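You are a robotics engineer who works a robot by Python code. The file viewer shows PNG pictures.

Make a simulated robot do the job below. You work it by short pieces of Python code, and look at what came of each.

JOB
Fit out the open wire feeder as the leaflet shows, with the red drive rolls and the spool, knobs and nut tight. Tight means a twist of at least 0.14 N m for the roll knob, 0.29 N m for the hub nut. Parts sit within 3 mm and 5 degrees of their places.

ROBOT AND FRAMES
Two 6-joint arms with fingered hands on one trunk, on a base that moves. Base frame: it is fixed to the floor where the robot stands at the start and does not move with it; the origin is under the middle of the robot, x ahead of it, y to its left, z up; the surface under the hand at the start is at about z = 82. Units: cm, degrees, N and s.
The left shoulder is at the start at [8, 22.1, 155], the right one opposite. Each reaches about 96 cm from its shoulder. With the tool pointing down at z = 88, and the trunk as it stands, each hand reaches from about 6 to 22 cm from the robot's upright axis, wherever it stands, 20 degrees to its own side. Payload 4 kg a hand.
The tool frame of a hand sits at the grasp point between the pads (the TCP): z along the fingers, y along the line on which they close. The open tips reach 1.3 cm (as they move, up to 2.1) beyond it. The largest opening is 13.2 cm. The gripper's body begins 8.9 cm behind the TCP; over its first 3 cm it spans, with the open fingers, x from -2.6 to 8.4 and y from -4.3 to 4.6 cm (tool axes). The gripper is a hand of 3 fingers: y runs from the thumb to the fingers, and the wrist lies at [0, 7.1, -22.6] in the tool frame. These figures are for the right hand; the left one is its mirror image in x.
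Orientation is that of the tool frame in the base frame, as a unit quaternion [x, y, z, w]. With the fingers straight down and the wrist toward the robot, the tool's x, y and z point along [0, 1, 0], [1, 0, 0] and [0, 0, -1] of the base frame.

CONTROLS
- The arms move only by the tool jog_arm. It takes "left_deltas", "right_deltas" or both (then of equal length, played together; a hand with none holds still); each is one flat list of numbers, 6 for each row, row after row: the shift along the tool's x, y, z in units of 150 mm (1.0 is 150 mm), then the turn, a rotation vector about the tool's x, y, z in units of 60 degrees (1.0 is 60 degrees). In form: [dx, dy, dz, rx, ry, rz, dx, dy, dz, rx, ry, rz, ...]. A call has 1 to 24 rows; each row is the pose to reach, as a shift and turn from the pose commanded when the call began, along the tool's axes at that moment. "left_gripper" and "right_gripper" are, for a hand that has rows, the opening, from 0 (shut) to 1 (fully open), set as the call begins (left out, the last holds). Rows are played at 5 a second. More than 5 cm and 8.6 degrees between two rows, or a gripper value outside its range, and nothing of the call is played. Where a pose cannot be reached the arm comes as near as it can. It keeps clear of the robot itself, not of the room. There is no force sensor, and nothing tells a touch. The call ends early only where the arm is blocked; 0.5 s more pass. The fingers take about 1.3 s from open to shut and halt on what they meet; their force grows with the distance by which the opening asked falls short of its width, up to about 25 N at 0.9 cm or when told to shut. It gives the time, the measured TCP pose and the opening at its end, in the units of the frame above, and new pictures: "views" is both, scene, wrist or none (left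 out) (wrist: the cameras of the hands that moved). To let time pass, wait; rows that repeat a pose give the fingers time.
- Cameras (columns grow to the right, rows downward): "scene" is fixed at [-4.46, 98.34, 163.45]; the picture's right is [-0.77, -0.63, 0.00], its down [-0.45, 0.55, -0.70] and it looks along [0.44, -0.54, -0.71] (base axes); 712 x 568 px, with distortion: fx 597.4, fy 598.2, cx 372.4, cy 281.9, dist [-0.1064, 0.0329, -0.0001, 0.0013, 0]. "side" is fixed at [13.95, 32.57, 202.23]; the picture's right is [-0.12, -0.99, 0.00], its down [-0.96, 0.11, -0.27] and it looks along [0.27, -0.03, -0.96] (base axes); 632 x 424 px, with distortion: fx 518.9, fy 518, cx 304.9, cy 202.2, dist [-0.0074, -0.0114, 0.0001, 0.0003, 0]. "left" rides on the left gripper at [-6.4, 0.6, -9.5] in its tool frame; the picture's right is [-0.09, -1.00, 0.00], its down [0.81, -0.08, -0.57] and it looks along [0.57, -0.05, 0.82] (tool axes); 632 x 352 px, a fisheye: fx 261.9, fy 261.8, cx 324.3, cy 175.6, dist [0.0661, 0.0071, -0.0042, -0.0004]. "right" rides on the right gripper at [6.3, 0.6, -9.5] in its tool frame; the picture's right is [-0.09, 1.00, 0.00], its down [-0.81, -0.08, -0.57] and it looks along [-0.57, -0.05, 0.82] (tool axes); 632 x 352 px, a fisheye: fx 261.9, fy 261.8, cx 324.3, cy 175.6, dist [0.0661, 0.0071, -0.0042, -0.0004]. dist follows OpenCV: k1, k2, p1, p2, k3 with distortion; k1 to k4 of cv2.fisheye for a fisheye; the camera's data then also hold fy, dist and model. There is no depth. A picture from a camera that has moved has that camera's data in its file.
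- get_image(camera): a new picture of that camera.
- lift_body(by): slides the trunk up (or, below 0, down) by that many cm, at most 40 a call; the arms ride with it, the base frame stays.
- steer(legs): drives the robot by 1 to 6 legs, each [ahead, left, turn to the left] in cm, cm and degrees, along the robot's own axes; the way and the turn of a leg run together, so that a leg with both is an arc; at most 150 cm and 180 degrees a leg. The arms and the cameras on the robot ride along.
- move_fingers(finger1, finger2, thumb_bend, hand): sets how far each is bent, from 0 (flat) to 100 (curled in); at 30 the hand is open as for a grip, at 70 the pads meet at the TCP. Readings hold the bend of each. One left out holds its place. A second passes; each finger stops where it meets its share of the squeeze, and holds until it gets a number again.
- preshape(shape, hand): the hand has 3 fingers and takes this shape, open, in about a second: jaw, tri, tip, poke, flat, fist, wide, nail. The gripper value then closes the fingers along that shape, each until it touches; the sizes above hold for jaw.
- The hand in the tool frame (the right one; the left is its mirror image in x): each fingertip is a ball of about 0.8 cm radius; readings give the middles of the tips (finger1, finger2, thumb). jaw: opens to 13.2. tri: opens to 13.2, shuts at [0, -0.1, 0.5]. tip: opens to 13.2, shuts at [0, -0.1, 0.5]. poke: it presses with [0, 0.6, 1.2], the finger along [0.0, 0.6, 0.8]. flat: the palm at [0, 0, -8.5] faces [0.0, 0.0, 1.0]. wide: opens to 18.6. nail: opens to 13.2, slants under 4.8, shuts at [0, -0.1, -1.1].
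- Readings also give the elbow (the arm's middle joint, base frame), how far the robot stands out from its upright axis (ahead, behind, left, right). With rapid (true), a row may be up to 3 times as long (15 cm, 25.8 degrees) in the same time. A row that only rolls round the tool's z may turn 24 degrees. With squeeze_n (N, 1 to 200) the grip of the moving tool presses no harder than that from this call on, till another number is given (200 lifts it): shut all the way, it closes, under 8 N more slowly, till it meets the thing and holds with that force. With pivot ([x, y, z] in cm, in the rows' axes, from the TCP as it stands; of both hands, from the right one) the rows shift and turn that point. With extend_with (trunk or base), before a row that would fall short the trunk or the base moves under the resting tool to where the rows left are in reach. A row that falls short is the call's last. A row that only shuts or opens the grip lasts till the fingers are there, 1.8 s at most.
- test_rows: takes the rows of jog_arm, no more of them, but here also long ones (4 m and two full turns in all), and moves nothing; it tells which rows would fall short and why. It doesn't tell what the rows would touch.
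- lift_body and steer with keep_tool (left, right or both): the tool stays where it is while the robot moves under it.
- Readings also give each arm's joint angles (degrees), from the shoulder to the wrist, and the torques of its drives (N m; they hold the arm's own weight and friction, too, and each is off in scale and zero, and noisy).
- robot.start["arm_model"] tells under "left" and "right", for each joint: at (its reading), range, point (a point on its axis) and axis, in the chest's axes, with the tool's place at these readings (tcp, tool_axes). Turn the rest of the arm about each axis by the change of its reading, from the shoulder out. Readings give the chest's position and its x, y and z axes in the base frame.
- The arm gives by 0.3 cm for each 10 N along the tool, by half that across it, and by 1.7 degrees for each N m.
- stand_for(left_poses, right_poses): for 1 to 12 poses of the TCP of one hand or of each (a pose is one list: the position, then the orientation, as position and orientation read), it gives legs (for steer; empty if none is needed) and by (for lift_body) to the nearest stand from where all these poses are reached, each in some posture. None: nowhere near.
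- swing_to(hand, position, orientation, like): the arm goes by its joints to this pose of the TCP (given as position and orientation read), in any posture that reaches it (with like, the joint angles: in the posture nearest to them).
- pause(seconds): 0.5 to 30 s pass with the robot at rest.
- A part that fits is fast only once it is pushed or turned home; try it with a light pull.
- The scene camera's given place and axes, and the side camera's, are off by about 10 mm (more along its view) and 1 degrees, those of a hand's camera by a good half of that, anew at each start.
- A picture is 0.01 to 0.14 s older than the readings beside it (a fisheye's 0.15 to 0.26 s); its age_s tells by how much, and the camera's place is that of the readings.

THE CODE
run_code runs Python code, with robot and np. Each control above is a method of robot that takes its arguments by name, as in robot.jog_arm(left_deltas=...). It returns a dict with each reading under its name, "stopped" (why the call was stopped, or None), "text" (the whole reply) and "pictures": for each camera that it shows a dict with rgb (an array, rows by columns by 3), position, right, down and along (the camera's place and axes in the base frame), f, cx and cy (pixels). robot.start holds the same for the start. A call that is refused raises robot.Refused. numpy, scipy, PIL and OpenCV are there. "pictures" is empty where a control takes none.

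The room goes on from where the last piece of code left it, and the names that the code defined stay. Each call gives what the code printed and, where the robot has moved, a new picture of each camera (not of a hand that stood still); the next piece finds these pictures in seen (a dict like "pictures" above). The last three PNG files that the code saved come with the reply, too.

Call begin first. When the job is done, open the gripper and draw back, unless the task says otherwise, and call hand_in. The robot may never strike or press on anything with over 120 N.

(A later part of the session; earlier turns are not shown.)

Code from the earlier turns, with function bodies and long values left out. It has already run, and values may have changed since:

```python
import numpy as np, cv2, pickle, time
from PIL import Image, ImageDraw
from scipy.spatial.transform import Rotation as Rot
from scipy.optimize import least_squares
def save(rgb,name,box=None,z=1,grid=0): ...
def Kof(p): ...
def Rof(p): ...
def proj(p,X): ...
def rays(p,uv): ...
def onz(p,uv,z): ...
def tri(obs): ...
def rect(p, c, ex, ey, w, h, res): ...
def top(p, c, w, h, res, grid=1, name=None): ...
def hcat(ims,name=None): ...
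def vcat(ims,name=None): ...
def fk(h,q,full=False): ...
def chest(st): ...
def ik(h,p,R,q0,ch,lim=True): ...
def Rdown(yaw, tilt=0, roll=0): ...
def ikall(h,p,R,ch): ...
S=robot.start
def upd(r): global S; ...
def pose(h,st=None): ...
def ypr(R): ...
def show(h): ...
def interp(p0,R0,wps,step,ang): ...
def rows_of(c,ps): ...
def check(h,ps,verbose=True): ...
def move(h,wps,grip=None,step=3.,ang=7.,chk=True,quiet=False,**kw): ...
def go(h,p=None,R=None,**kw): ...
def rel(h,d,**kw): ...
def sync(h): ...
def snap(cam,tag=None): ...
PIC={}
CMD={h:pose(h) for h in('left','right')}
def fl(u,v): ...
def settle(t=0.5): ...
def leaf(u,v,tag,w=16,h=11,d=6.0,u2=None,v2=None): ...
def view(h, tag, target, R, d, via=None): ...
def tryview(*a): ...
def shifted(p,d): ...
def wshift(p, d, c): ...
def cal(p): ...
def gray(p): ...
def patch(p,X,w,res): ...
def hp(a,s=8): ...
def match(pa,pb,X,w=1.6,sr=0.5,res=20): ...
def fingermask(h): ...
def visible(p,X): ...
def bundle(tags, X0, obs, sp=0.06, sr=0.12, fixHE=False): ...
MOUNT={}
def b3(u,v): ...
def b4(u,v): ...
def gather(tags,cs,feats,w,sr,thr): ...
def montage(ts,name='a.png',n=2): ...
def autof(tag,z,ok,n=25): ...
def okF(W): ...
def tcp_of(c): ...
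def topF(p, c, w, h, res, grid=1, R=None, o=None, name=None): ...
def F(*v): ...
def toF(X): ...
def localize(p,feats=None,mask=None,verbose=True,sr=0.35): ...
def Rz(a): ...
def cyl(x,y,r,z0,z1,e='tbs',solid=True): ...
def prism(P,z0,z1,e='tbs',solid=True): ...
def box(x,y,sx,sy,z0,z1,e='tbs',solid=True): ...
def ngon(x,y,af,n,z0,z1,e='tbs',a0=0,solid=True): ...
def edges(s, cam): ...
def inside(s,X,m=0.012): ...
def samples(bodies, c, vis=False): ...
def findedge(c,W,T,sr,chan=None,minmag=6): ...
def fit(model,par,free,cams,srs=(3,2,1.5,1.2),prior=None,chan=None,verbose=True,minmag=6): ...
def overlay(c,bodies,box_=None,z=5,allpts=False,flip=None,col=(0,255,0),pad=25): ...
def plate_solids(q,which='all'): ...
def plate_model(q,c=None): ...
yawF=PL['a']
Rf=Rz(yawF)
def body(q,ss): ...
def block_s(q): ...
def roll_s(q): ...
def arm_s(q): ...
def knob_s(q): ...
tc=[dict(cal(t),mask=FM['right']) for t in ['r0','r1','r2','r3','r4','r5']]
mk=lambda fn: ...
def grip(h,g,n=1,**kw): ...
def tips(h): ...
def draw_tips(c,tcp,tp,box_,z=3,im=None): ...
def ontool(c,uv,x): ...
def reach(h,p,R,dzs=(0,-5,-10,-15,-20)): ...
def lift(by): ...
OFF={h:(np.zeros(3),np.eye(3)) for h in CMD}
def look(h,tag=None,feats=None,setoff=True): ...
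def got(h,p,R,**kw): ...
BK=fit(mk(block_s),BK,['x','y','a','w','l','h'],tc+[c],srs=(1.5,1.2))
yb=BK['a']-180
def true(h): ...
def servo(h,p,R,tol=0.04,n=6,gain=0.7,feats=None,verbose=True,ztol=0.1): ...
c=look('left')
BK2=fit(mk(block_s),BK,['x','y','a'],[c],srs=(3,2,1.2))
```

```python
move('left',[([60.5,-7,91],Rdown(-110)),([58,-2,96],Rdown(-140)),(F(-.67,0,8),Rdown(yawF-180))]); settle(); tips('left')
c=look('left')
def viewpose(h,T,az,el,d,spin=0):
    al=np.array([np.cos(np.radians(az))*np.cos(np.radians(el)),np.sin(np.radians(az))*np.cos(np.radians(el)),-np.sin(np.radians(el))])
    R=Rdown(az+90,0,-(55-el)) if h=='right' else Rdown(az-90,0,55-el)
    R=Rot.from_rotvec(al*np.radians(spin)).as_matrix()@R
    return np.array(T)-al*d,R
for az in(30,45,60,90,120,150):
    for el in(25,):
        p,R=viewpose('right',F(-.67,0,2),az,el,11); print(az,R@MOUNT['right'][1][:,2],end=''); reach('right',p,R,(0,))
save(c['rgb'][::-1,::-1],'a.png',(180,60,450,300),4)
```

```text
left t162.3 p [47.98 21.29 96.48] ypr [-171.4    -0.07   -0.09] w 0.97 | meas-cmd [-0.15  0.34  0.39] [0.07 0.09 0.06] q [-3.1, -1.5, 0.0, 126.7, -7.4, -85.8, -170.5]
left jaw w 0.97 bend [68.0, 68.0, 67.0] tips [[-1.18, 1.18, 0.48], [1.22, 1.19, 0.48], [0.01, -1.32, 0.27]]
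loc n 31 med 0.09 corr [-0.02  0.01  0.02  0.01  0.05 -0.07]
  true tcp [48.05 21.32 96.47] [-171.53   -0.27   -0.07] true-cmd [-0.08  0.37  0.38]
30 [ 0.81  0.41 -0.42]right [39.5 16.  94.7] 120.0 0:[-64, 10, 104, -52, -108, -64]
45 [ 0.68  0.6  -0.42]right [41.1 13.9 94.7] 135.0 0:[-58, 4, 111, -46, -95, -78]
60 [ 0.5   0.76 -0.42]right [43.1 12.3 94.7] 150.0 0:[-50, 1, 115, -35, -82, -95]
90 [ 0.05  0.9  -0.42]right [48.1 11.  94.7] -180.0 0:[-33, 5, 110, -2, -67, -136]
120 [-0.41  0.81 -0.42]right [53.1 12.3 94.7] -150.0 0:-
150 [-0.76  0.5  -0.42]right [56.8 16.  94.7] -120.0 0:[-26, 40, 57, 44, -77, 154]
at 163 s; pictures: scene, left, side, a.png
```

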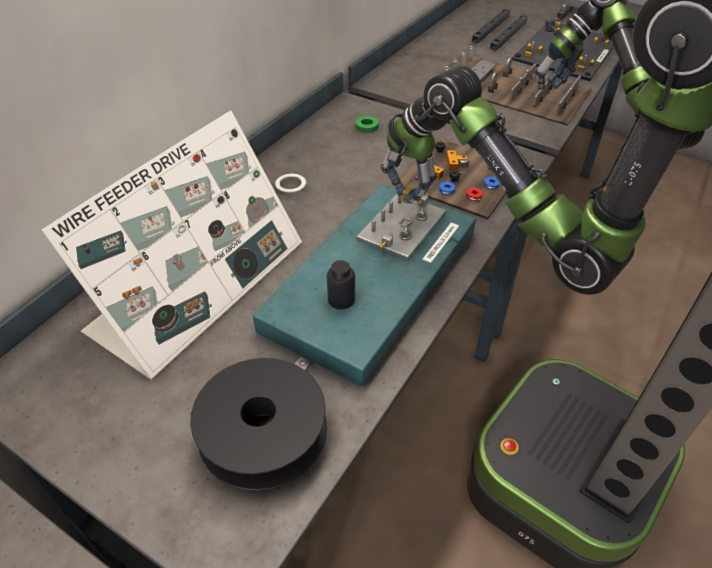

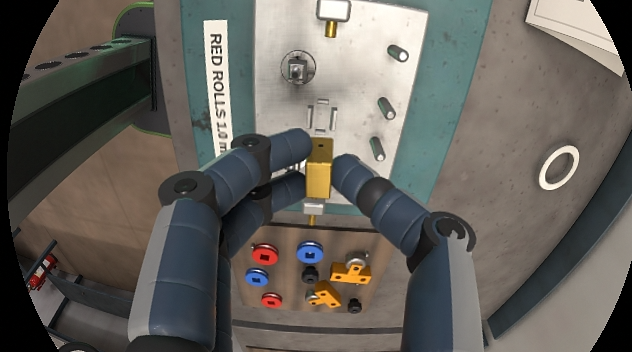

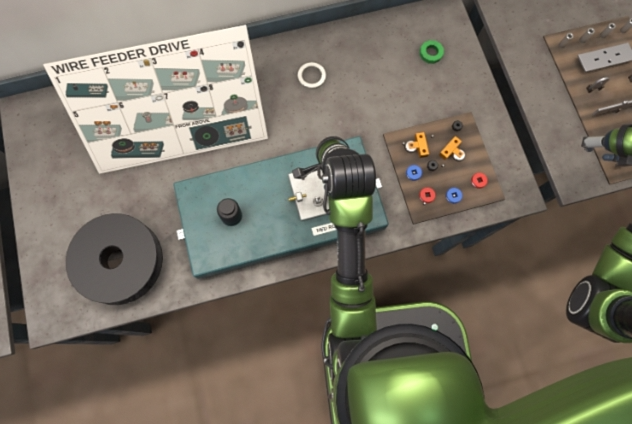

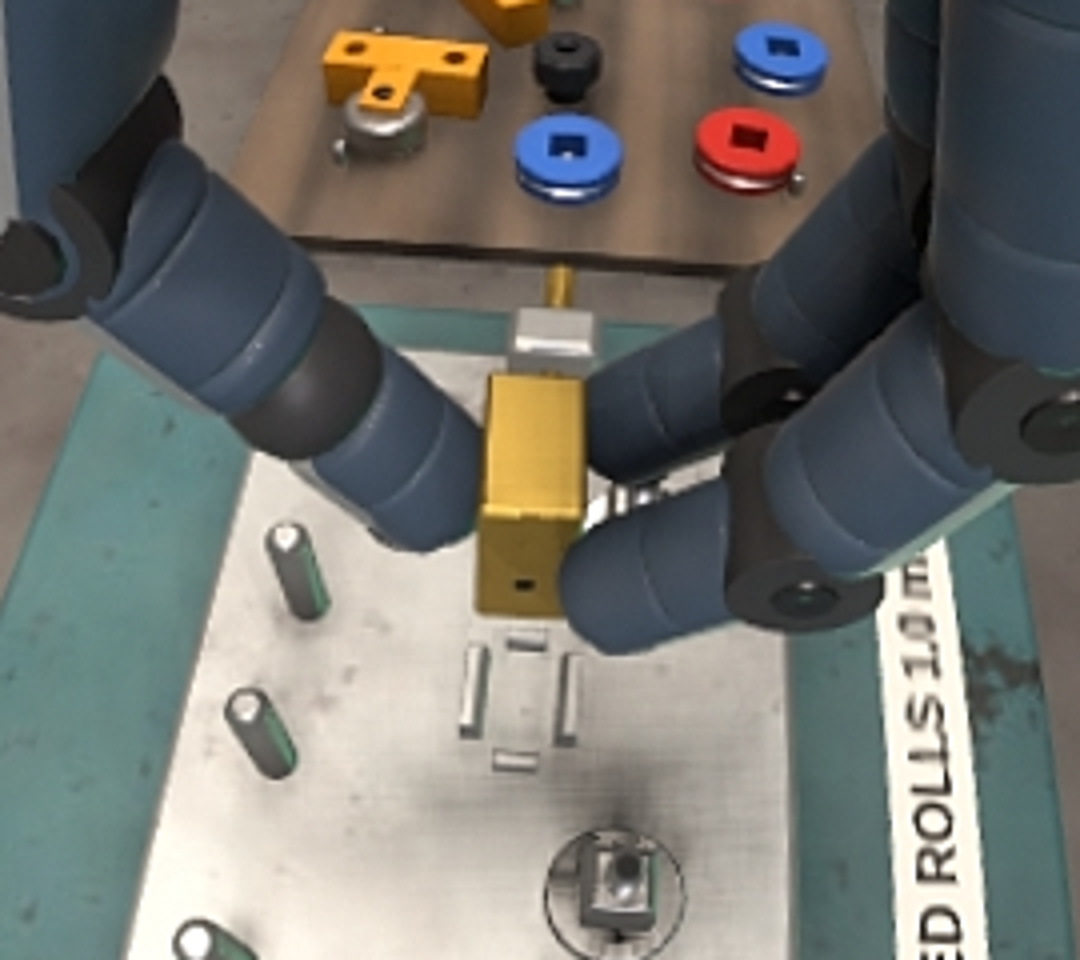

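```python
got('left',F(-.67,0,4.6),Rdown(yawF-180),step=1.0)
pv,Rvv=viewpose('right',F(-.67,0,2),148,25,13)
move('right',[([56,-15,102],Rdown(-115,0,0)),(pv+[3,-8,4],Rvv),(pv,Rvv)],grip=0.7); settle()
cl=look('left'); cr=look('right')
def from_tool(h,T_):
    t=true(h); return t[0]+t[1]@T_[0],t[1]@T_[1]
def to_tool(h,q):
    o,R,_=body(q,[]); t=true(h); return t[1].T@(o-t[0]),t[1].T@R
def par_of(q,o,R):
    e=Rot.from_matrix(R).as_euler('xyz',degrees=True); return dict(q,x=o[0],y=o[1],z=o[2],rx=e[0],ry=e[1],a=e[2])
def rep(q,name=''):
    o,R,_=body(q,[]); e=Rot.from_matrix(Rf.T@R).as_euler('xyz',degrees=True); print(name,'in F: pos',toF(o),'rx,ry,yaw',e)
t=true('left')
B3=par_of(BK,t[0]+t[1]@[0,0,2.59],Rz(ypr(t[1])[0]+180))
def finger_mask(c,h,tcp,tp,rad=0.85):
    # mask of the finger links of hand h as seen by camera c
    m=np.zeros(c['rgb'].shape[:2],np.uint8)
    for k,t in enumerate(tp):
        t=np.array(t); s=np.sign(t[1]); w=abs(t[1])
        if k<2: j1=np.array([t[0],np.interp(w,[1.2,2,7.4],[2.85,3.48,6.9]),np.interp(w,[1.2,2,7.4],[-1.15,-1.35,-1.72])]); j2=np.array([t[0],np.interp(w,[1.2,2,7.4],[4.2,4.46,5.5]),np.interp(w,[1.2,2,7.4],[-4.2,-4.44,-5.1])]); j3=np.array([t[0],3.6,-9])
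        else: j2=np.array([0,-np.interp(w,[1.2,2,7.4],[4.5,4.76,6.0]),-4.2]); j1=t+(j2-t)*0.45; j3=np.array([0,-3.6,-9])
        for a,b,r0,r1 in((t,j1,rad,rad+.1),(j1,j2,rad+.1,1.2),(j2,j3,1.2,1.3)):
            for f in np.linspace(0,1,10):
                X=tcp[0]+tcp[1]@(a+(b-a)*f); D=np.linalg.norm(X-c['position']); u,v=proj(c,X)[0]
                if np.isfinite(u) and abs(u)<2000 and abs(v)<2000: cv2.circle(m,(int(round(u)),int(round(v))),int(round(c['f']*1.05*np.arcsin(min(1,(r0+(r1-r0)*f)/D)))),1,-1)
    return m
P6=['x','y','z','rx','ry','a']
B3=fit(mk(block_s),B3,P6,[cl,cr],srs=(4,3,2,1.2),prior=dict(rx=5,ry=5,a=5)); rep(B3)
hcat([overlay(c,mk(block_s)(B3),z=z,pad=p_) for c,z,p_ in((cl,6,25),(cr,9,25))],'a.png')
```

```text
left t164.9 p [48.18 20.85 92.34] ypr [-171.56    0.48    0.04] w 0.97 | meas-cmd [-0.03  0.26  0.03] [ 0.06 -0.21 -0.18] q [-4.0, -4.4, 0.0, 122.2, -8.3, -78.0, -168.6]
right t169.8 p [58.11 14.69 95.34] ypr [-122.08   -0.1   -30.13] w 9.28 | meas-cmd [-0.01 -0.02 -0.24] [-0.02  0.16 -0.08] q [-23.9, 39.1, 0.0, 59.9, 43.8, -77.8, 155.8]
loc n 32 med 0.05 corr [-0.06  0.1   0.04  0.01  0.02  0.02]
  true tcp [48.25 20.91 92.43] [-171.49    0.46    0.12] true-cmd [0.04 0.33 0.12]
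loc n 12 med 0.06 corr [-0.07 -0.    0.02  0.05  0.02  0.  ]
  true tcp [58.21 14.69 95.2 ] [-122.01   -0.08  -30.09] true-cmd [ 0.09 -0.02 -0.38]
fit n 95 med 0.20 x=48.418(0.015) y=20.830(0.013) z=90.011(0.014) rx=-2.041(0.312) ry=-3.995(0.364) a=10.644(0.468)
 in F: pos [-0.4  -0.16  1.92] rx,ry,yaw [-2.04 -4.    2.1 ]
at 170 s; pictures: scene, right, left, side, a.png
```

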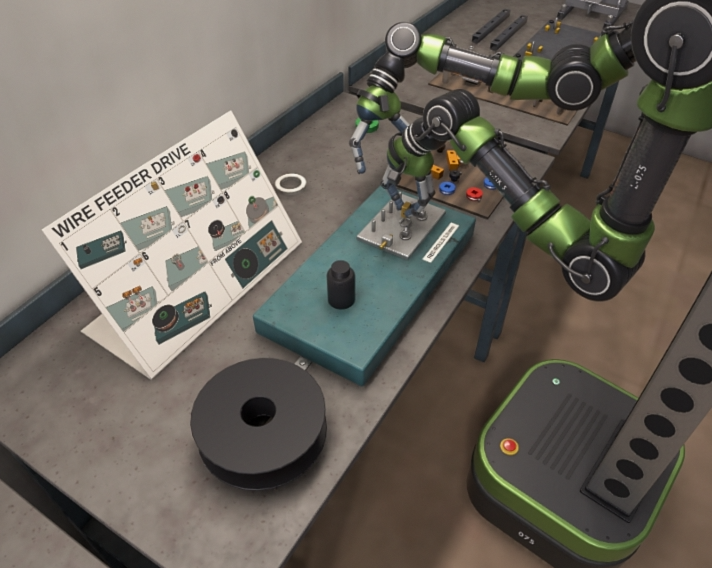

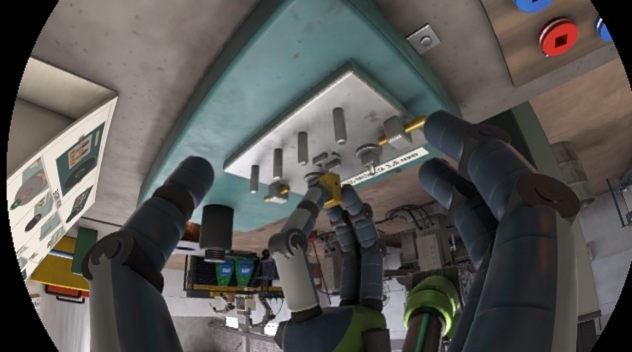

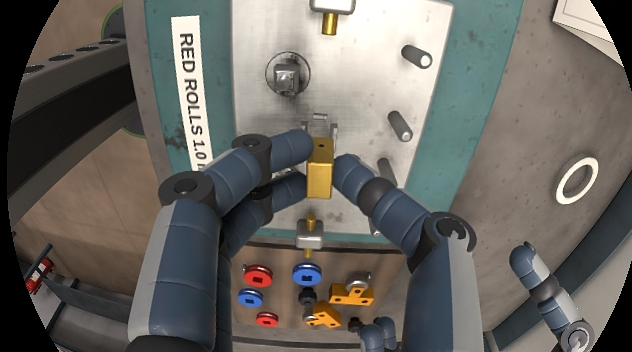

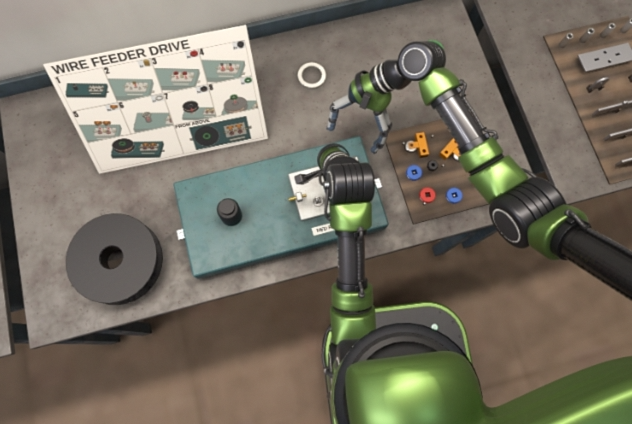

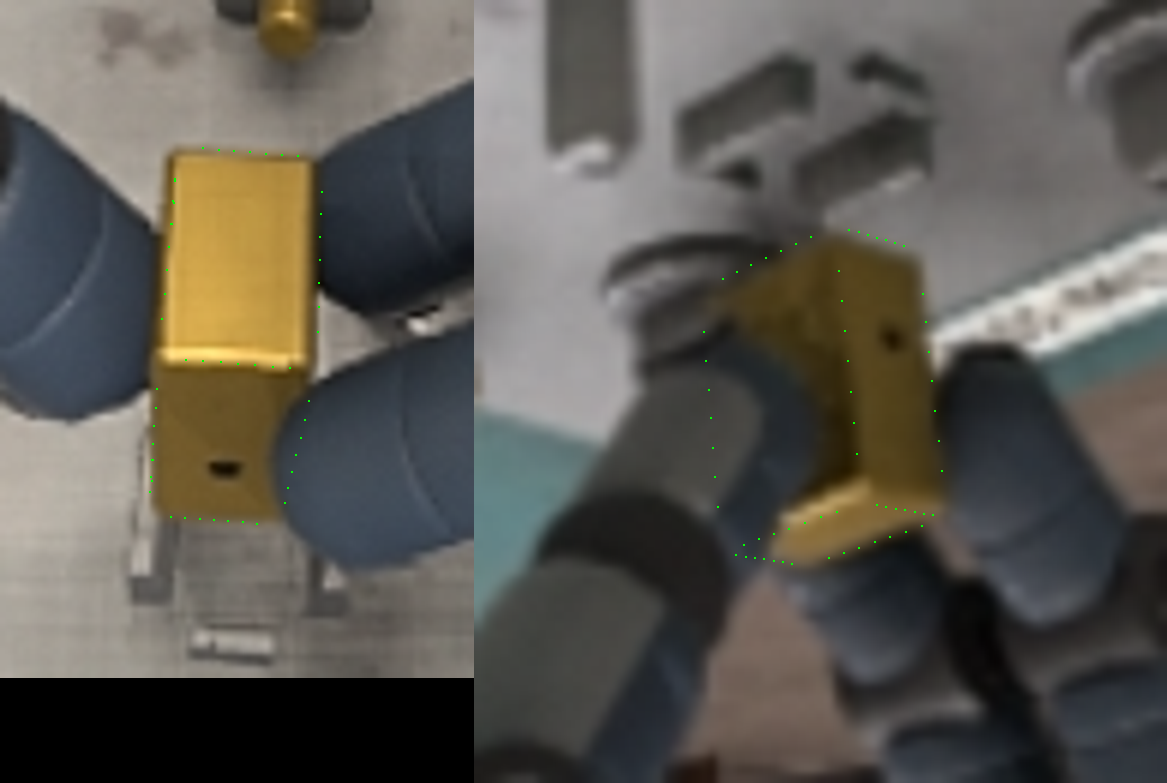

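```python
lib = r'''
def finger_spheres(tcp,tp,rad=0.85):
    out=[]
    for k,t in enumerate(tp):
        t=np.array(t); w=abs(t[1])
        if k<2: j1=np.array([t[0],np.interp(w,[1.2,2,7.4],[2.85,3.48,6.9]),np.interp(w,[1.2,2,7.4],[-1.15,-1.35,-1.72])]); j2=np.array([t[0],np.interp(w,[1.2,2,7.4],[4.2,4.46,5.5]),np.interp(w,[1.2,2,7.4],[-4.2,-4.44,-5.1])]); j3=np.array([t[0],3.6,-9])
        else: j2=np.array([0,-np.interp(w,[1.2,2,7.4],[4.5,4.76,6.0]),-4.2]); j1=t+(j2-t)*0.45; j3=np.array([0,-3.6,-9])
        for a,b,r0,r1 in((t,j1,rad,rad+.1),(j1,j2,rad+.1,1.15),(j2,j3,1.15,1.25)):
            for f in np.linspace(0,1,8): out.append(np.r_[tcp[0]+tcp[1]@(a+(b-a)*f),r0+(r1-r0)*f])
    return np.array(out)
if '_samples0' not in globals(): _samples0=samples
def samples(bodies,c,vis=False):
    if not vis: return _samples0(bodies,c)
    W,T,ok=_samples0(bodies,c,True)
    if c.get('occ') is not None:
        O=c['occ']; d=c['position']-W; D=np.linalg.norm(d,axis=1); d/=D[:,None]
        v=O[None,:,:3]-W[:,None]; s=(v*d[:,None]).sum(-1); lat=np.linalg.norm(v-s[...,None]*d[:,None],axis=-1)
        ok&=~((s>-0.15)&(s<D[:,None])&(lat<O[None,:,3]+0.05)).any(1)
    return W,T,ok
def withocc(cs,hands=('left','right')):
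    O=np.vstack([finger_spheres(true(h) if ('last_'+h) in PIC and np.linalg.norm(true(h)[0]-pose(h)[0])<0.6 else pose(h),S[h+'_fingertips']) for h in hands])
    return [dict(c,occ=O) for c in cs]
'''
open('lib7.py','w').write(lib); exec(lib)
cc=withocc([cl,cr])
B3=par_of(BK,t[0]+t[1]@[0,0,2.59],Rz(ypr(t[1])[0]+180))
B3=fit(mk(block_s),B3,P6,cc,srs=(4,3,2,1.2),prior=dict(rx=5,ry=5,a=5)); rep(B3)
B3=fit(mk(block_s),B3,P6+['w','l','h'],cc,srs=(1.5,1.2),prior=dict(rx=5,ry=5,a=5,w=.03,l=.03,h=.03)); rep(B3)
hcat([overlay(c,mk(block_s)(B3),z=z,pad=p_) for c,z,p_ in zip(cc,(7,11),(18,14))],'a.png'); print(to_tool('left',B3))
```

```text
fit n 87 med 0.18 x=48.417(0.014) y=20.828(0.013) z=90.005(0.014) rx=-1.988(0.309) ry=-3.956(0.360) a=10.648(0.465)
 in F: pos [-0.4  -0.17  1.92] rx,ry,yaw [-1.99 -3.96  2.11]
fit n 103 med 0.16 x=48.436(0.014) y=20.874(0.013) z=90.109(0.016) rx=-0.823(0.382) ry=-4.117(0.355) a=10.886(0.460) w=1.074(0.014) l=1.951(0.014) h=2.593(0.022)
 in F: pos [-0.38 -0.12  2.02] rx,ry,yaw [-0.82 -4.12  2.34]
(array([ 0.06, -0.16,  2.32]), array([[-0.04, -1.  , -0.01],
       [-1.  ,  0.04,  0.06],
       [-0.06,  0.01, -1.  ]]))
at 170 s; pictures: a.png
```

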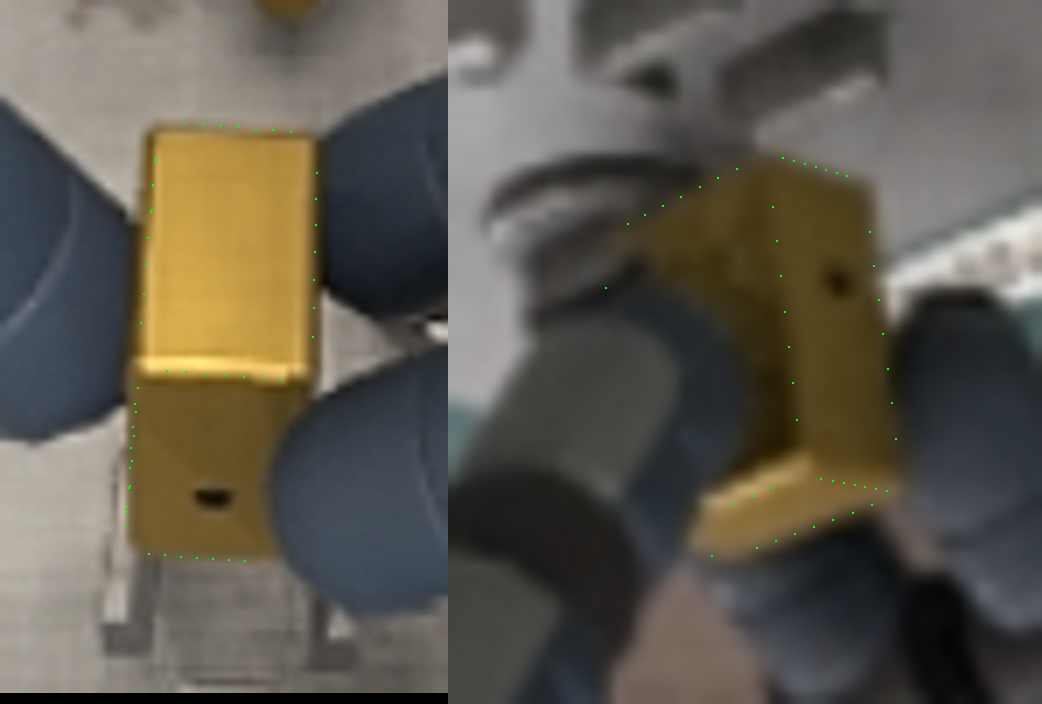

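```python
lib = r'''
from scipy.spatial import ConvexHull
def cbox(w,l,h,c):
    V=[]
    for sx in(1,-1):
        for sy in(1,-1):
            for sz in(1,-1):
                for d in([1,0,0],[0,1,0],[0,0,1],[.707,.707,0],[.707,0,.707],[0,.707,.707]):
                    V.append(np.array([sx*(w/2-c+c*d[0]),sy*(l/2-c+c*d[1]),h/2+sz*(h/2-c+c*d[2])]))
    return np.array(V)
def silfit(Vf,par,free,cams,chan,srs=(3,2,1.5),prior=None,extra=None,minmag=0.03,verbose=True,sign=1):
    par=dict(par); p0=dict(par); prior=prior or {}
    def Wv(q): o,R,_=body(q,[]); return o+Vf(q)@R.T
    for sr in srs:
        D=[]
        for c in cams:
            W=Wv(par); uv=proj(c,W); hv=ConvexHull(uv).vertices; P=[];N=[];X=[]
            L=np.array([np.linalg.norm(uv[hv[(i+1)%len(hv)]]-uv[hv[i]]) for i in range(len(hv))]); cum=np.r_[0,np.cumsum(L)]
            for s in np.arange(0,cum[-1],1.5):
                i=np.searchsorted(cum,s,side='right')-1; a,b=hv[i],hv[(i+1)%len(hv)]; f=(s-cum[i])/L[i]; t=(uv[b]-uv[a])/L[i]; n=np.array([t[1],-t[0]])
                x=W[a]+(W[b]-W[a])*f; pt=proj(c,x)[0]
                if n@(pt-uv.mean(0))<0: n=-n
                P.append(pt);N.append(n);X.append(x)
            P,N,X=map(np.array,(P,N,X)); ok=(P[:,0]>4)&(P[:,0]<627)&(P[:,1]>4)&(P[:,1]<347)
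            if c.get('occ') is not None:
                O=c['occ']; d=c['position']-X; Dd=np.linalg.norm(d,axis=1); d/=Dd[:,None]
                v=O[None,:,:3]-X[:,None]; s=(v*d[:,None]).sum(-1); lat=np.linalg.norm(v-s[...,None]*d[:,None],axis=-1)
                ok&=~((s>-0.15)&(s<Dd[:,None])&(lat<O[None,:,3]+0.05)).any(1)
            if c.get('mask') is not None: ok&=c['mask'][np.clip(P[:,1].astype(int),0,351),np.clip(P[:,0].astype(int),0,631)]==0
            P,N=P[ok],N[ok]
            if not len(P): continue
            im=chan(np.asarray(c['rgb']).astype(np.float32)).astype(np.float32); s=np.arange(-sr-1,sr+1.01,.25)
            Q=P[:,None]+N[:,None]*s[None,:,None]; a=cv2.remap(im,Q[...,0].astype(np.float32),Q[...,1].astype(np.float32),cv2.INTER_CUBIC)
            g=sign*(a[:,:-6]-a[:,6:]); s=s[3:-3]; j=np.clip(g.argmax(1),1,len(s)-2); i=np.arange(len(P)); den=g[i,j-1]-2*g[i,j]+g[i,j+1]
            off=s[j]+.25*np.clip(.5*(g[i,j-1]-g[i,j+1])/np.minimum(den,-1e-9),-1,1); k=(g[i,j]>minmag)&(j>1)&(j<len(s)-2)
            D.append((c,(P+N*off[:,None])[k],N[k]))
        def f(x):
            q=dict(par); q.update(zip(free,x)); W=Wv(q)
            r=[(N@proj(c,W).T).max(1)-(E*N).sum(1) for c,E,N in D]
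            if extra: r.append(extra(q))
            return np.r_[np.concatenate(r),[(q[k]-p0[k])/s*0.3 for k,s in prior.items() if k in free]]
        r=least_squares(f,[par[k] for k in free],loss='cauchy',f_scale=max(.4,sr/4),max_nfev=20); par.update(zip(free,r.x))
    if verbose:
        sd=np.sqrt(np.diag(np.linalg.pinv(r.jac.T@r.jac)))*0.5
        print('sil n',len(r.fun),'med %.2f'%np.median(np.abs(r.fun)),' '.join('%s=%.3f(%.3f)'%(k,par[k],s) for k,s in zip(free,sd)))
    return par
def silover(c,Vf,q,z=8,pad=15,pts=()):
    o,R,_=body(q,[]); uv=proj(c,o+Vf(q)@R.T); hv=ConvexHull(uv).vertices
    b=[int(uv[:,0].min()-pad),int(uv[:,1].min()-pad),int(uv[:,0].max()+pad),int(uv[:,1].max()+pad)]
    im=save(c['rgb'],None,b,z); d=ImageDraw.Draw(im); U=(uv[hv]-b[:2]+.5)*z; d.line([tuple(u) for u in U]+[tuple(U[0])],fill=(0,255,0))
    for X in pts:
        u=(proj(c,o+R@np.array(X))[0]-b[:2]+.5)*z; d.ellipse([u[0]-2,u[1]-2,u[0]+2,u[1]+2],fill=(255,0,0))
    return im.rotate(180) if c.get('cam')=='left' else im
def yel(im): return (im[...,0]+im[...,1]-2*im[...,2])/(im.sum(-1)+30)
'''
open('lib8.py','w').write(lib); exec(lib)
Vb=lambda q:cbox(q['w'],q['l'],q['h'],q['c'])
BK3=silfit(Vb,dict(BK,c=.1,w=1.2,l=2.0),['x','y','a','w','l','h'],tc,yel,srs=(2,1.5))
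B4=dict(B3,**{k:BK3[k] for k in 'wlhc'})
B4=silfit(Vb,B4,P6,cc,yel,prior=dict(rx=5,ry=5,a=5)); rep(B4)
hcat([silover(c,Vb,B4,z,p_,[(0,s*1.0,1.14) for s in(1,-1)]) for c,z,p_ in zip(cc,(8,12),(15,12))],'a.png'); print(to_tool('left',B4))
```

```text
sil n 308 med 0.42 x=61.031(0.007) y=-7.680(0.006) a=81.923(0.524) w=1.147(0.016) l=1.937(0.016) h=3.476(0.040)
sil n 115 med 0.47 x=48.429(0.024) y=20.865(0.029) z=90.042(0.032) rx=-1.033(2.421) ry=-3.342(0.338) a=11.020(0.901)
 in F: pos [-0.38 -0.13  1.95] rx,ry,yaw [-1.03 -3.34  2.48]
(array([ 0.07, -0.15,  2.39]), array([[-0.04, -1.  , -0.01],
       [-1.  ,  0.04,  0.05],
       [-0.05,  0.02, -1.  ]]))
at 170 s; pictures: a.png
```

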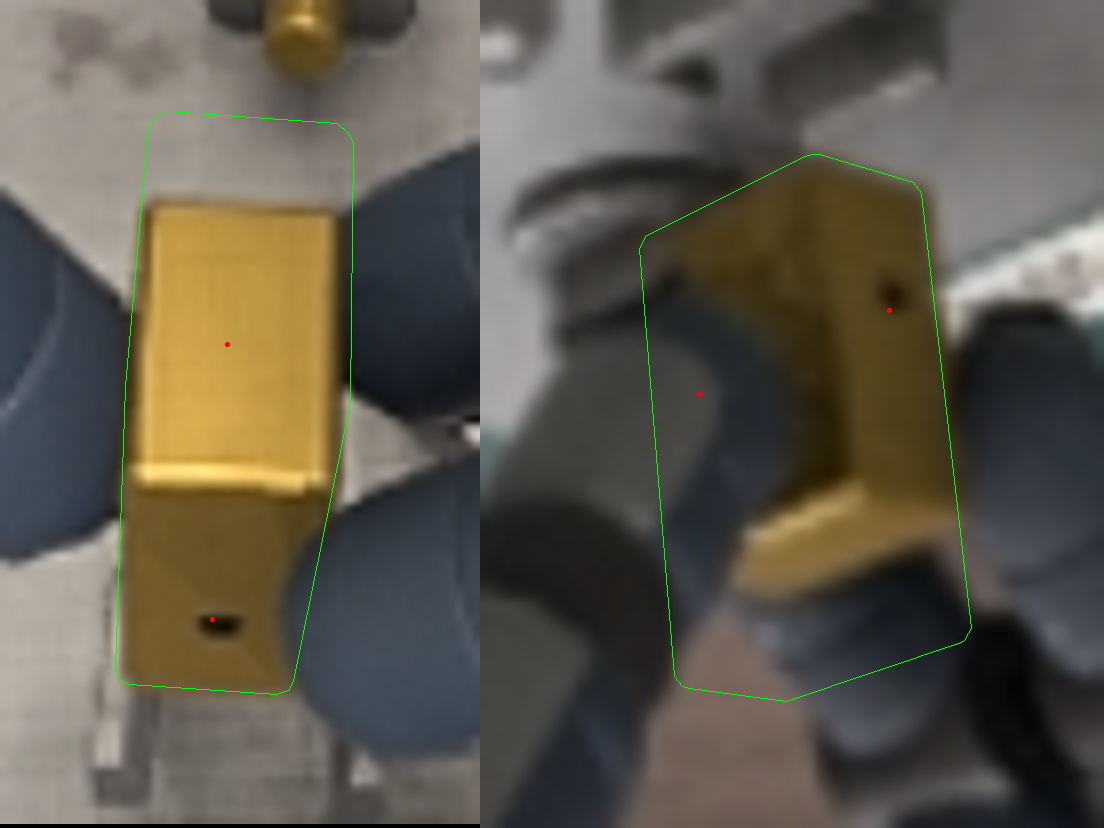

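```python
def unz(c,Vf,q,z,pad,U,V):
    o,R,_=body(q,[]); uv=proj(c,o+Vf(q)@R.T); b=[int(uv[:,0].min()-pad),int(uv[:,1].min()-pad),int(uv[:,0].max()+pad),int(uv[:,1].max()+pad)]
    if c['cam']=='left': U=(b[2]-b[0])*z-1-U; V=(b[3]-b[1])*z-1-V
    return np.array([b[0]+(U+.5)/z-.5,b[1]+(V+.5)/z-.5])
L=lambda U,V:unz(cl,Vb,B4,8,15,U,V); Rr=lambda U,V:unz(cr,Vb,B4,12,12,U-480,V)
# local frame ~F: left picture's left is +x, its top is -y
a,b,hh=.53,.92,2.7
pts=[(cl,L(150,205),(a,-b,hh)),(cl,L(336,211),(-a,-b,hh)),(cl,L(134,476),(a,b,hh)),(cl,L(328,484),(-a,b,hh)),(cl,L(220,625),(0,.98,1.12)),(cl,L(124,684),(.55,.94,.05)),
     (cr,Rr(891,295),(0,-.98,1.12)),(cr,Rr(858,492),(.55,-.94,2.67)),(cr,Rr(955,522),(-.55,-.94,2.67)),(cr,Rr(812,165),(.55,-.94,.05)),(cr,Rr(924,190),(-.55,-.94,.05))]
def ptfit(q,pts,free=P6):
    def f(x):
        o,R,_=body(dict(q,**dict(zip(free,x))),[]); return np.concatenate([proj(c,o+R@np.array(X))[0]-u for c,u,X in pts])
    r=least_squares(f,[q[k] for k in free],loss='soft_l1',f_scale=.5); print(r.fun.round(1)); return dict(q,**dict(zip(free,r.x)))
B5=ptfit(dict(B4,h=2.72,w=1.18,l=1.96),pts); rep(B5); TB=to_tool('left',B5); print(TB)
hcat([silover(c,Vb,B5,z,p_,[(0,s*.98,1.12) for s in(1,-1)]) for c,z,p_ in zip(cc,(8,12),(15,12))],'a.png')
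```

```text
[-0.3  0.   0.4 -0.5  0.1  0.4 -0.2 -0.   0.2  0.3 -0.2 -0.4 -0.2  0.5 -0.9  0.7  0.4  0.2  0.3 -1.5  0.1 -0.7]
 in F: pos [-0.43 -0.14  1.89] rx,ry,yaw [-1.32 -2.5   2.89]
(array([ 0.08, -0.11,  2.45]), array([[-0.05, -1.  , -0.02],
       [-1.  ,  0.05,  0.04],
       [-0.04,  0.02, -1.  ]]))
at 170 s; pictures: a.png
```

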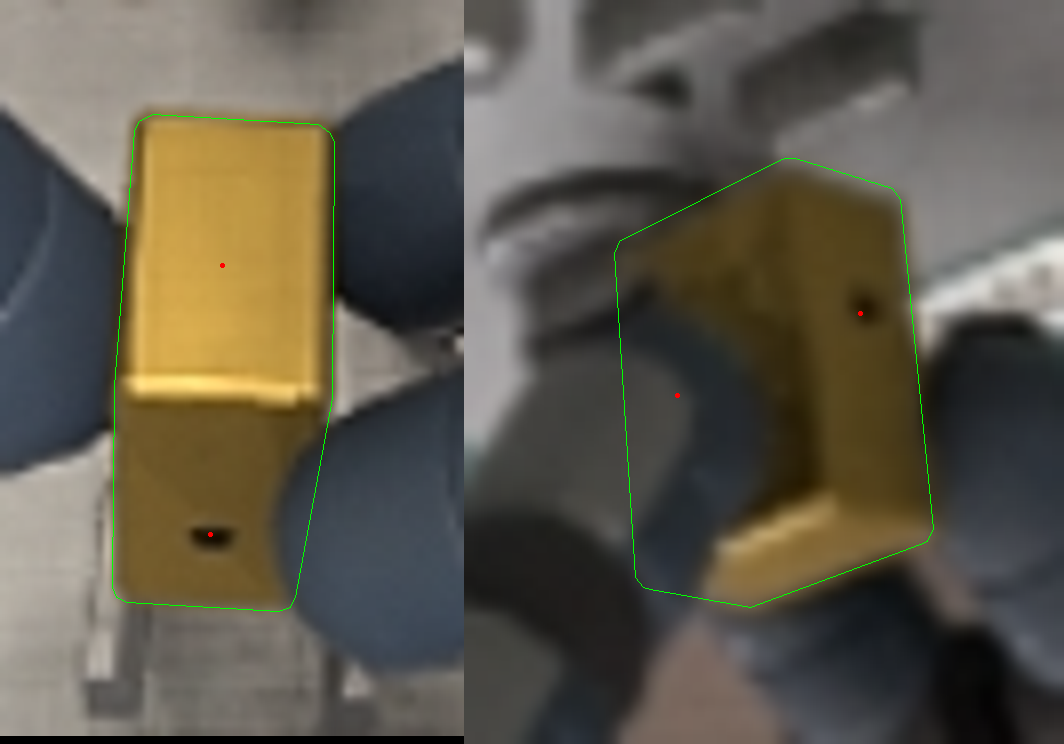

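```python
def tcp_for(T_,o,R):
    Rt=R@T_[1].T; return np.array(o)-Rt@T_[0],Rt
pz,Rt=tcp_for(TB,F(-.672,0,1.0),Rf); print(ypr(Rt)); reach('left',pz,Rt,(0,))
print(ik('left',pz,Rt,S['left_joint angles'],chest(S)), ik('left',pz-[0,0,1],Rt,S['left_joint angles'],chest(S)))
got('left',pz+[0,0,.3],Rt,step=.5,ang=2); settle()
c=servo('left',pz,Rt,tol=0.025,ztol=0.12); show('left')
def both(q,T_,h,Vf=None,fn=None,zs=(6,9),pad=(35,28),name='a.png'):
    cl=look('left',setoff=h=='left'); cr=look('right',setoff=h=='right'); q=par_of(q,*from_tool(h,T_)); rep(q)
    cc=withocc([cl,cr])
    if Vf: hcat([silover(c,Vf,q,z,p_) for c,z,p_ in zip(cc,zs,pad)],name)
    else: hcat([overlay(c,mk(fn)(q),z=z,pad=p_) for c,z,p_ in zip(cc,zs,pad)],name)
    return q,cc
q,cc=both(B5,TB,'left',Vb)
```

```text
[-174.33   -2.11   -1.07]
left [48.1 21.  91.5] -174.0 0:[-4, -3, 119, -7, -79, -172]
(array([  -3.7 ,   -2.79,    0.  ,  119.23,   -6.68,  -79.18, -172.  ]), np.float64(0.0012588641016068574)) (array([  -3.69,   -3.31,    0.  ,  118.02,   -6.72,  -77.46, -171.8 ]), np.float64(6.948691601438393e-08))
left t171.8 p [48.06 20.99 91.62] ypr [-174.3    -2.3    -1.17] w 0.98 | meas-cmd [-0.    0.33 -0.1 ] [ 0.05  0.01 -0.08] q [-3.9, -3.4, 0.0, 120.5, -6.9, -79.8, -171.9]
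  servo 0 [ 0.06  0.08 -0.18] [-0.07 -0.25  0.  ]
  servo 1 [-0.03  0.   -0.19] [-0.02 -0.16 -0.05]
  servo 2 [-0.07  0.    0.01] [-0.07 -0.3  -0.02]
  servo 3 [-0.    0.07  0.01] [ 0.41  0.04 -0.03]
  servo 4 [ 0.03 -0.02  0.01] [ 0.1   0.3  -0.01]
  servo 5 [-0.04  0.02 -0.02] [-0.23 -0.01 -0.03]
  servo 6 [-0.01  0.09 -0.02] [-0.3  -0.13 -0.  ]
left t178.3 p [47.96 20.88 91.67] ypr [-174.3    -1.96   -1.48] w 0.98 | meas-cmd [-0.07  0.11  0.2 ] [ 0.31 -0.04  0.  ] q [-4.1, -3.6, 0.0, 120.4, -7.2, -79.3, -171.8]
loc n 28 med 0.06 corr [ 0.04 -0.09  0.04 -0.03  0.05 -0.02]
  true tcp [48.11 20.9  91.57] [-174.31   -2.2    -1.38] true-cmd [0.08 0.13 0.1 ]
loc n 12 med 0.07 corr [-0.06 -0.01  0.02  0.04  0.02  0.02]
  true tcp [58.23 14.68 95.2 ] [-121.99   -0.09  -30.09] true-cmd [ 0.11 -0.02 -0.38]
 in F: pos [-0.68 -0.07  1.02] rx,ry,yaw [0.32 0.08 0.01]
at 178 s; pictures: scene, left, side, a.png
```

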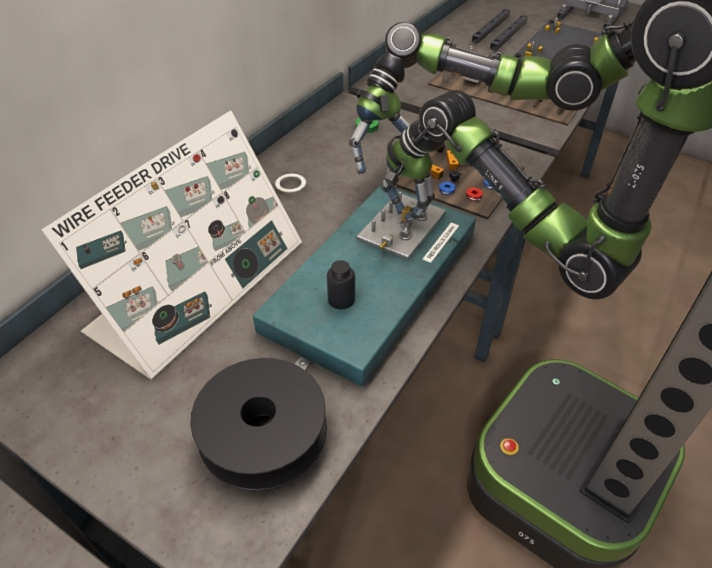

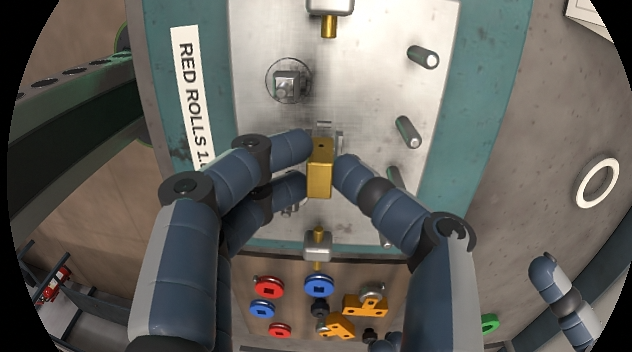

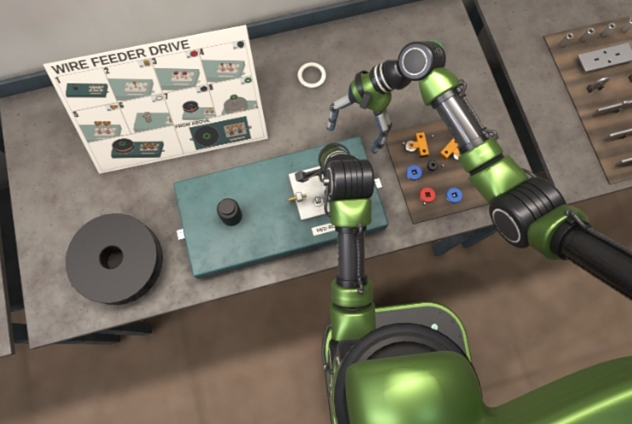

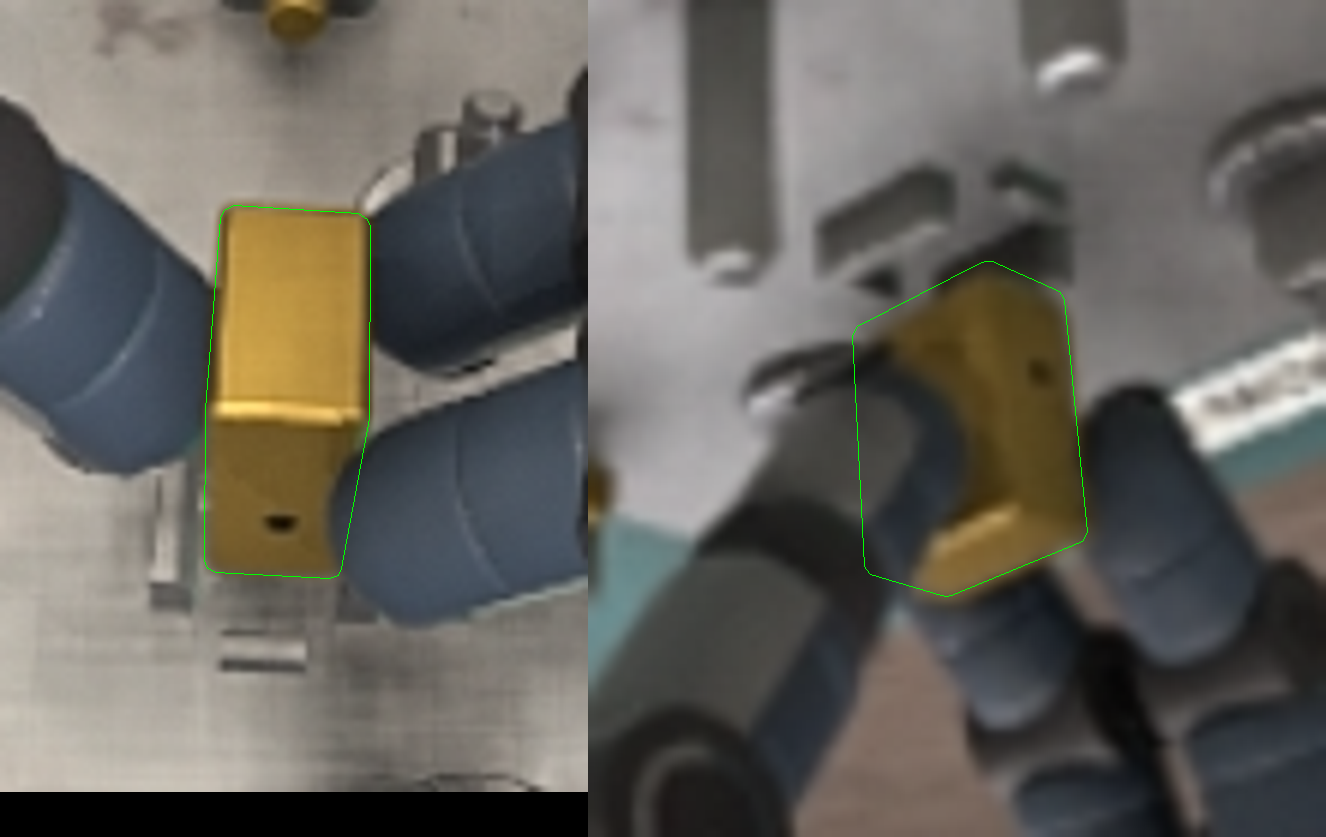

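```python
def objpose(h,T_,feats=None):
    pc=snap(h,'last_'+h); pc['cmd']=CMD[h]; c=localize(pc,feats,verbose=False); t=tcp_of(c)
    OFF[h]=(t[0]-CMD[h][0],t[1]@CMD[h][1].T)
    return t[0]+t[1]@T_[0],t[1]@T_[1],c
def oservo(h,T_,o,R,tol=0.03,n=5,gain=0.6,ztol=0.1,rtol=0.7,feats=None,zgain=0.8):
    for i in range(n+1):
        a,b,c=objpose(h,T_,feats); e=np.array(o)-a; er=Rot.from_matrix(R@b.T).as_rotvec()
        print('  os',i,'err(F)',e@Rf,np.degrees(er@Rf))
        rb=np.degrees(np.linalg.norm(er))>rtol
        if (np.hypot(e[0],e[1])<tol and abs(e[2])<ztol and not rb) or i==n: break
        Q=Rot.from_rotvec(er*(.8 if rb else 0)).as_matrix(); arm=CMD[h][1]@T_[0]
        go(h,CMD[h][0]+e*[gain,gain,zgain]+arm-Q@arm,Q@CMD[h][1],quiet=True,step=.5,ang=2,chk=False); settle()
    return c
def slip(h,ref,box_):
    # picture shift (px) of the held part against a reference picture
    a=cv2.cvtColor(np.asarray(ref['rgb']),cv2.COLOR_RGB2GRAY).astype(np.float32); b=cv2.cvtColor(np.asarray(PIC['last_'+h]['rgb']),cv2.COLOR_RGB2GRAY).astype(np.float32)
    x0,y0,x1,y1=box_; A=cv2.resize(a[y0:y1,x0:x1],None,fx=4,fy=4,interpolation=cv2.INTER_CUBIC); B=cv2.resize(b[y0-8:y1+8,x0-8:x1+8],None,fx=4,fy=4,interpolation=cv2.INTER_CUBIC)
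    _,v,_,l=cv2.minMaxLoc(cv2.matchTemplate(B,A,cv2.TM_CCOEFF_NORMED)); return (l[0]/4-8,l[1]/4-8,round(v,2))
ref=PIC['last_left']; bx=(311,141,331,196)
for z in(0.72,0.42):
    oservo('left',TB,F(-.672,0,z),Rf,tol=0.04,n=3,ztol=0.08); print(z,slip('left',ref,bx))
q,cc=both(B5,TB,'left',Vb)
```

```text
os 0 err(F) [ 0.01  0.07 -0.3 ] [-0.32 -0.08  0.  ]
  os 1 err(F) [ 0.04 -0.03 -0.12] [-0.24 -0.03 -0.09]
  os 2 err(F) [ 0.03 -0.02  0.09] [-0.25 -0.03 -0.01]
  os 3 err(F) [ 0.09  0.03 -0.02] [-0.25 -0.05 -0.02]
0.72 (0.0, 0.0, 1.0)
  os 0 err(F) [ 0.1   0.03 -0.32] [-0.25 -0.05 -0.01]
  os 1 err(F) [-0.01 -0.03 -0.02] [-0.26  0.   -0.02]
0.42 (-0.75, -0.25, 0.97)
loc n 28 med 0.07 corr [0.07 0.03 0.13 0.01 0.08 0.04]
  true tcp [48.11 21.   90.98] [-174.29   -2.11   -1.33] true-cmd [-0.01  0.19  0.03]
loc n 12 med 0.06 corr [-0.07 -0.01  0.02  0.03  0.02  0.01]
  true tcp [58.22 14.68 95.2 ] [-122.     -0.1   -30.09] true-cmd [ 0.1  -0.02 -0.38]
 in F: pos [-0.66  0.03  0.44] rx,ry,yaw [ 0.26 -0.01  0.02]
at 183 s; pictures: scene, left, side, a.png
```

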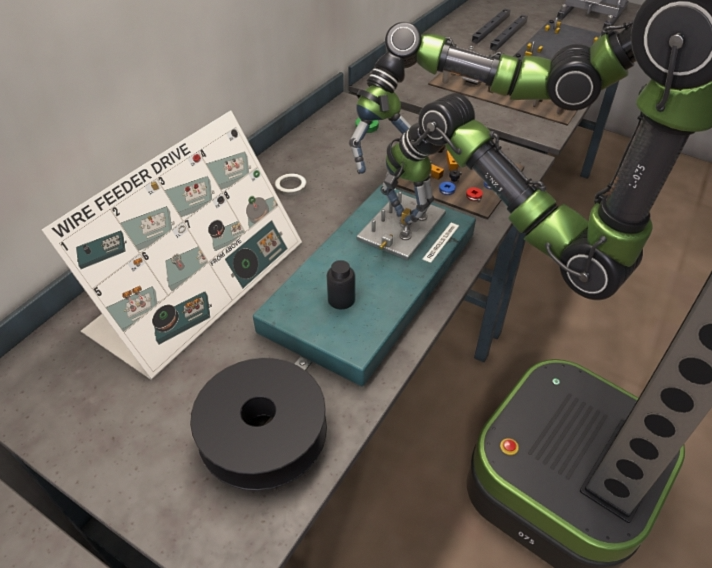

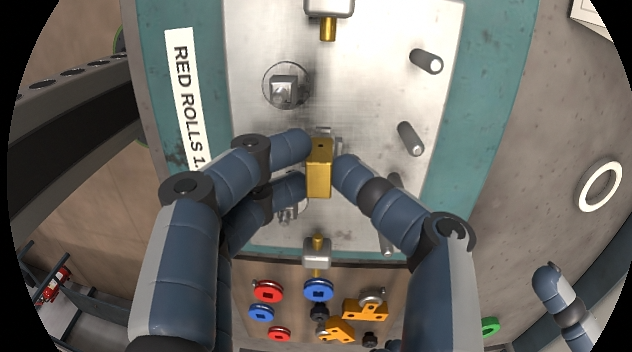

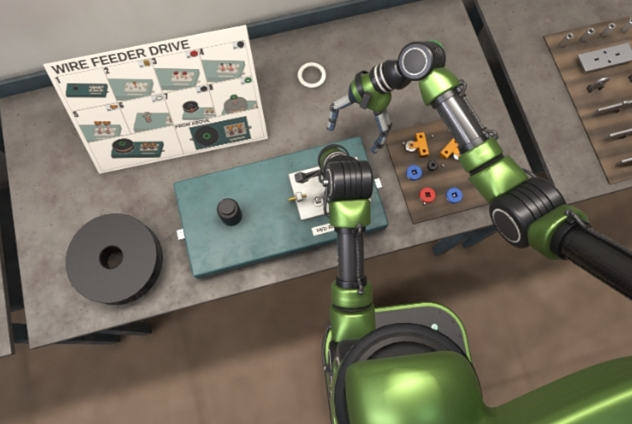

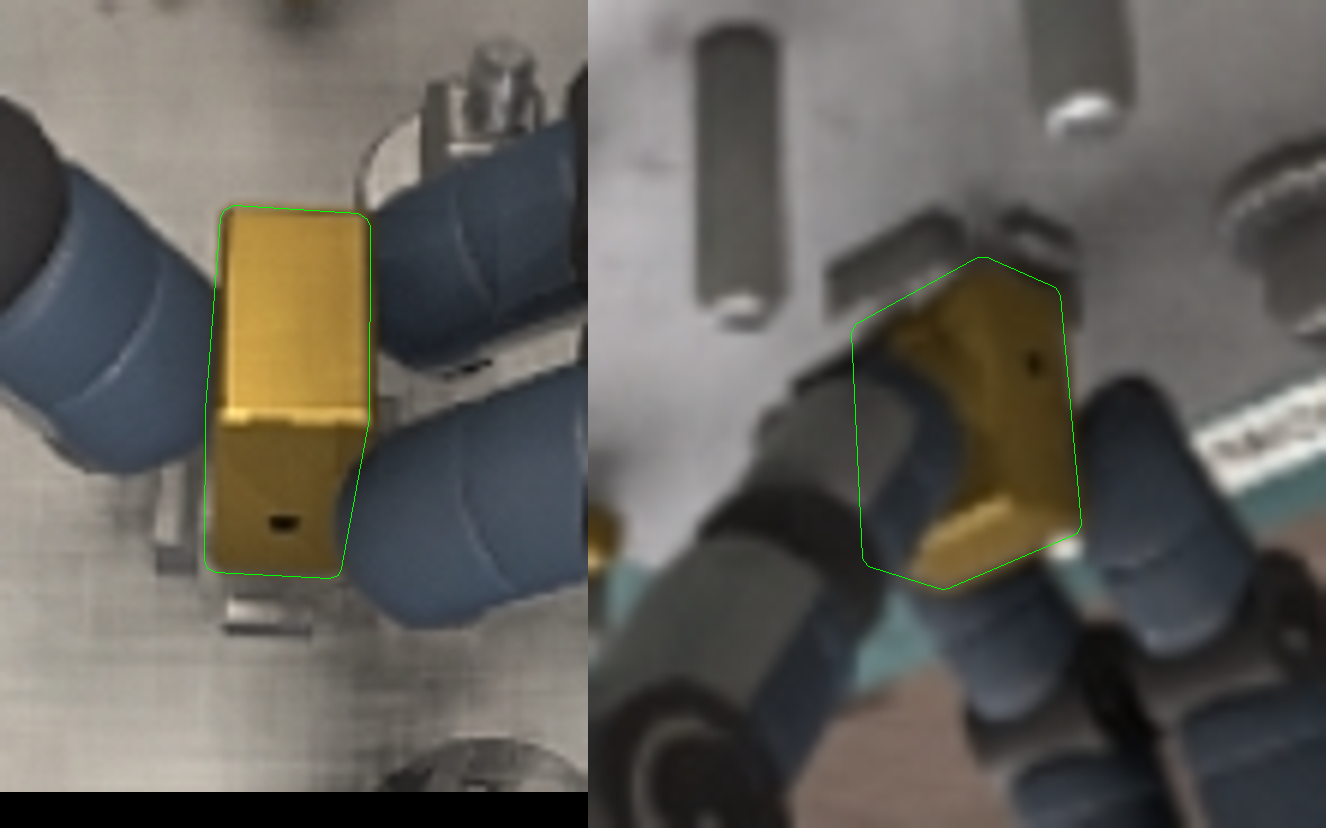

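```python
for i in range(3):
    rel('left',[0,0,-0.17],quiet=True,chk=False); settle()
    a,b,c=objpose('left',TB); print(toF(a),OFF['left'][0],slip('left',ref,bx),S['left_fingertips'],S['left_joint torques'])
q,cc=both(B5,TB,'left',Vb)
```

```text
[-0.63  0.02  0.27] [0.02 0.19 0.03] (-0.75, -0.25, 0.97) [[-1.18, 1.18, 0.48], [1.2, 1.03, 0.56], [0.01, -1.32, 0.27]] [2.89, 7.37, -2.88, 8.65, -0.25, 0.7, -0.32]
[-0.68 -0.03  0.19] [-0.02  0.13  0.12] (-0.75, -0.5, 0.97) [[-1.18, 1.18, 0.48], [1.2, 1.03, 0.56], [0.01, -1.32, 0.27]] [2.46, 6.98, -2.32, 7.66, -0.28, 0.6, -0.32]
[-0.65 -0.01  0.03] [0.   0.15 0.13] (0.0, -0.25, 0.97) [[-1.18, 1.18, 0.48], [1.2, 1.03, 0.56], [0.01, -1.32, 0.27]] [3.41, 7.01, -3.46, 8.26, -0.29, 0.73, -0.33]
loc n 29 med 0.06 corr [ 0.   -0.08 -0.08 -0.01  0.03  0.06]
  true tcp [48.13 20.96 90.57] [-174.25   -2.13   -1.32] true-cmd [0.   0.15 0.13]
loc n 12 med 0.07 corr [-0.06 -0.01  0.02  0.04  0.02  0.01]
  true tcp [58.23 14.68 95.21] [-122.     -0.08  -30.09] true-cmd [ 0.11 -0.03 -0.38]
 in F: pos [-0.65 -0.01  0.03] rx,ry,yaw [0.26 0.01 0.07]
at 186 s; pictures: scene, left, side, a.png
```

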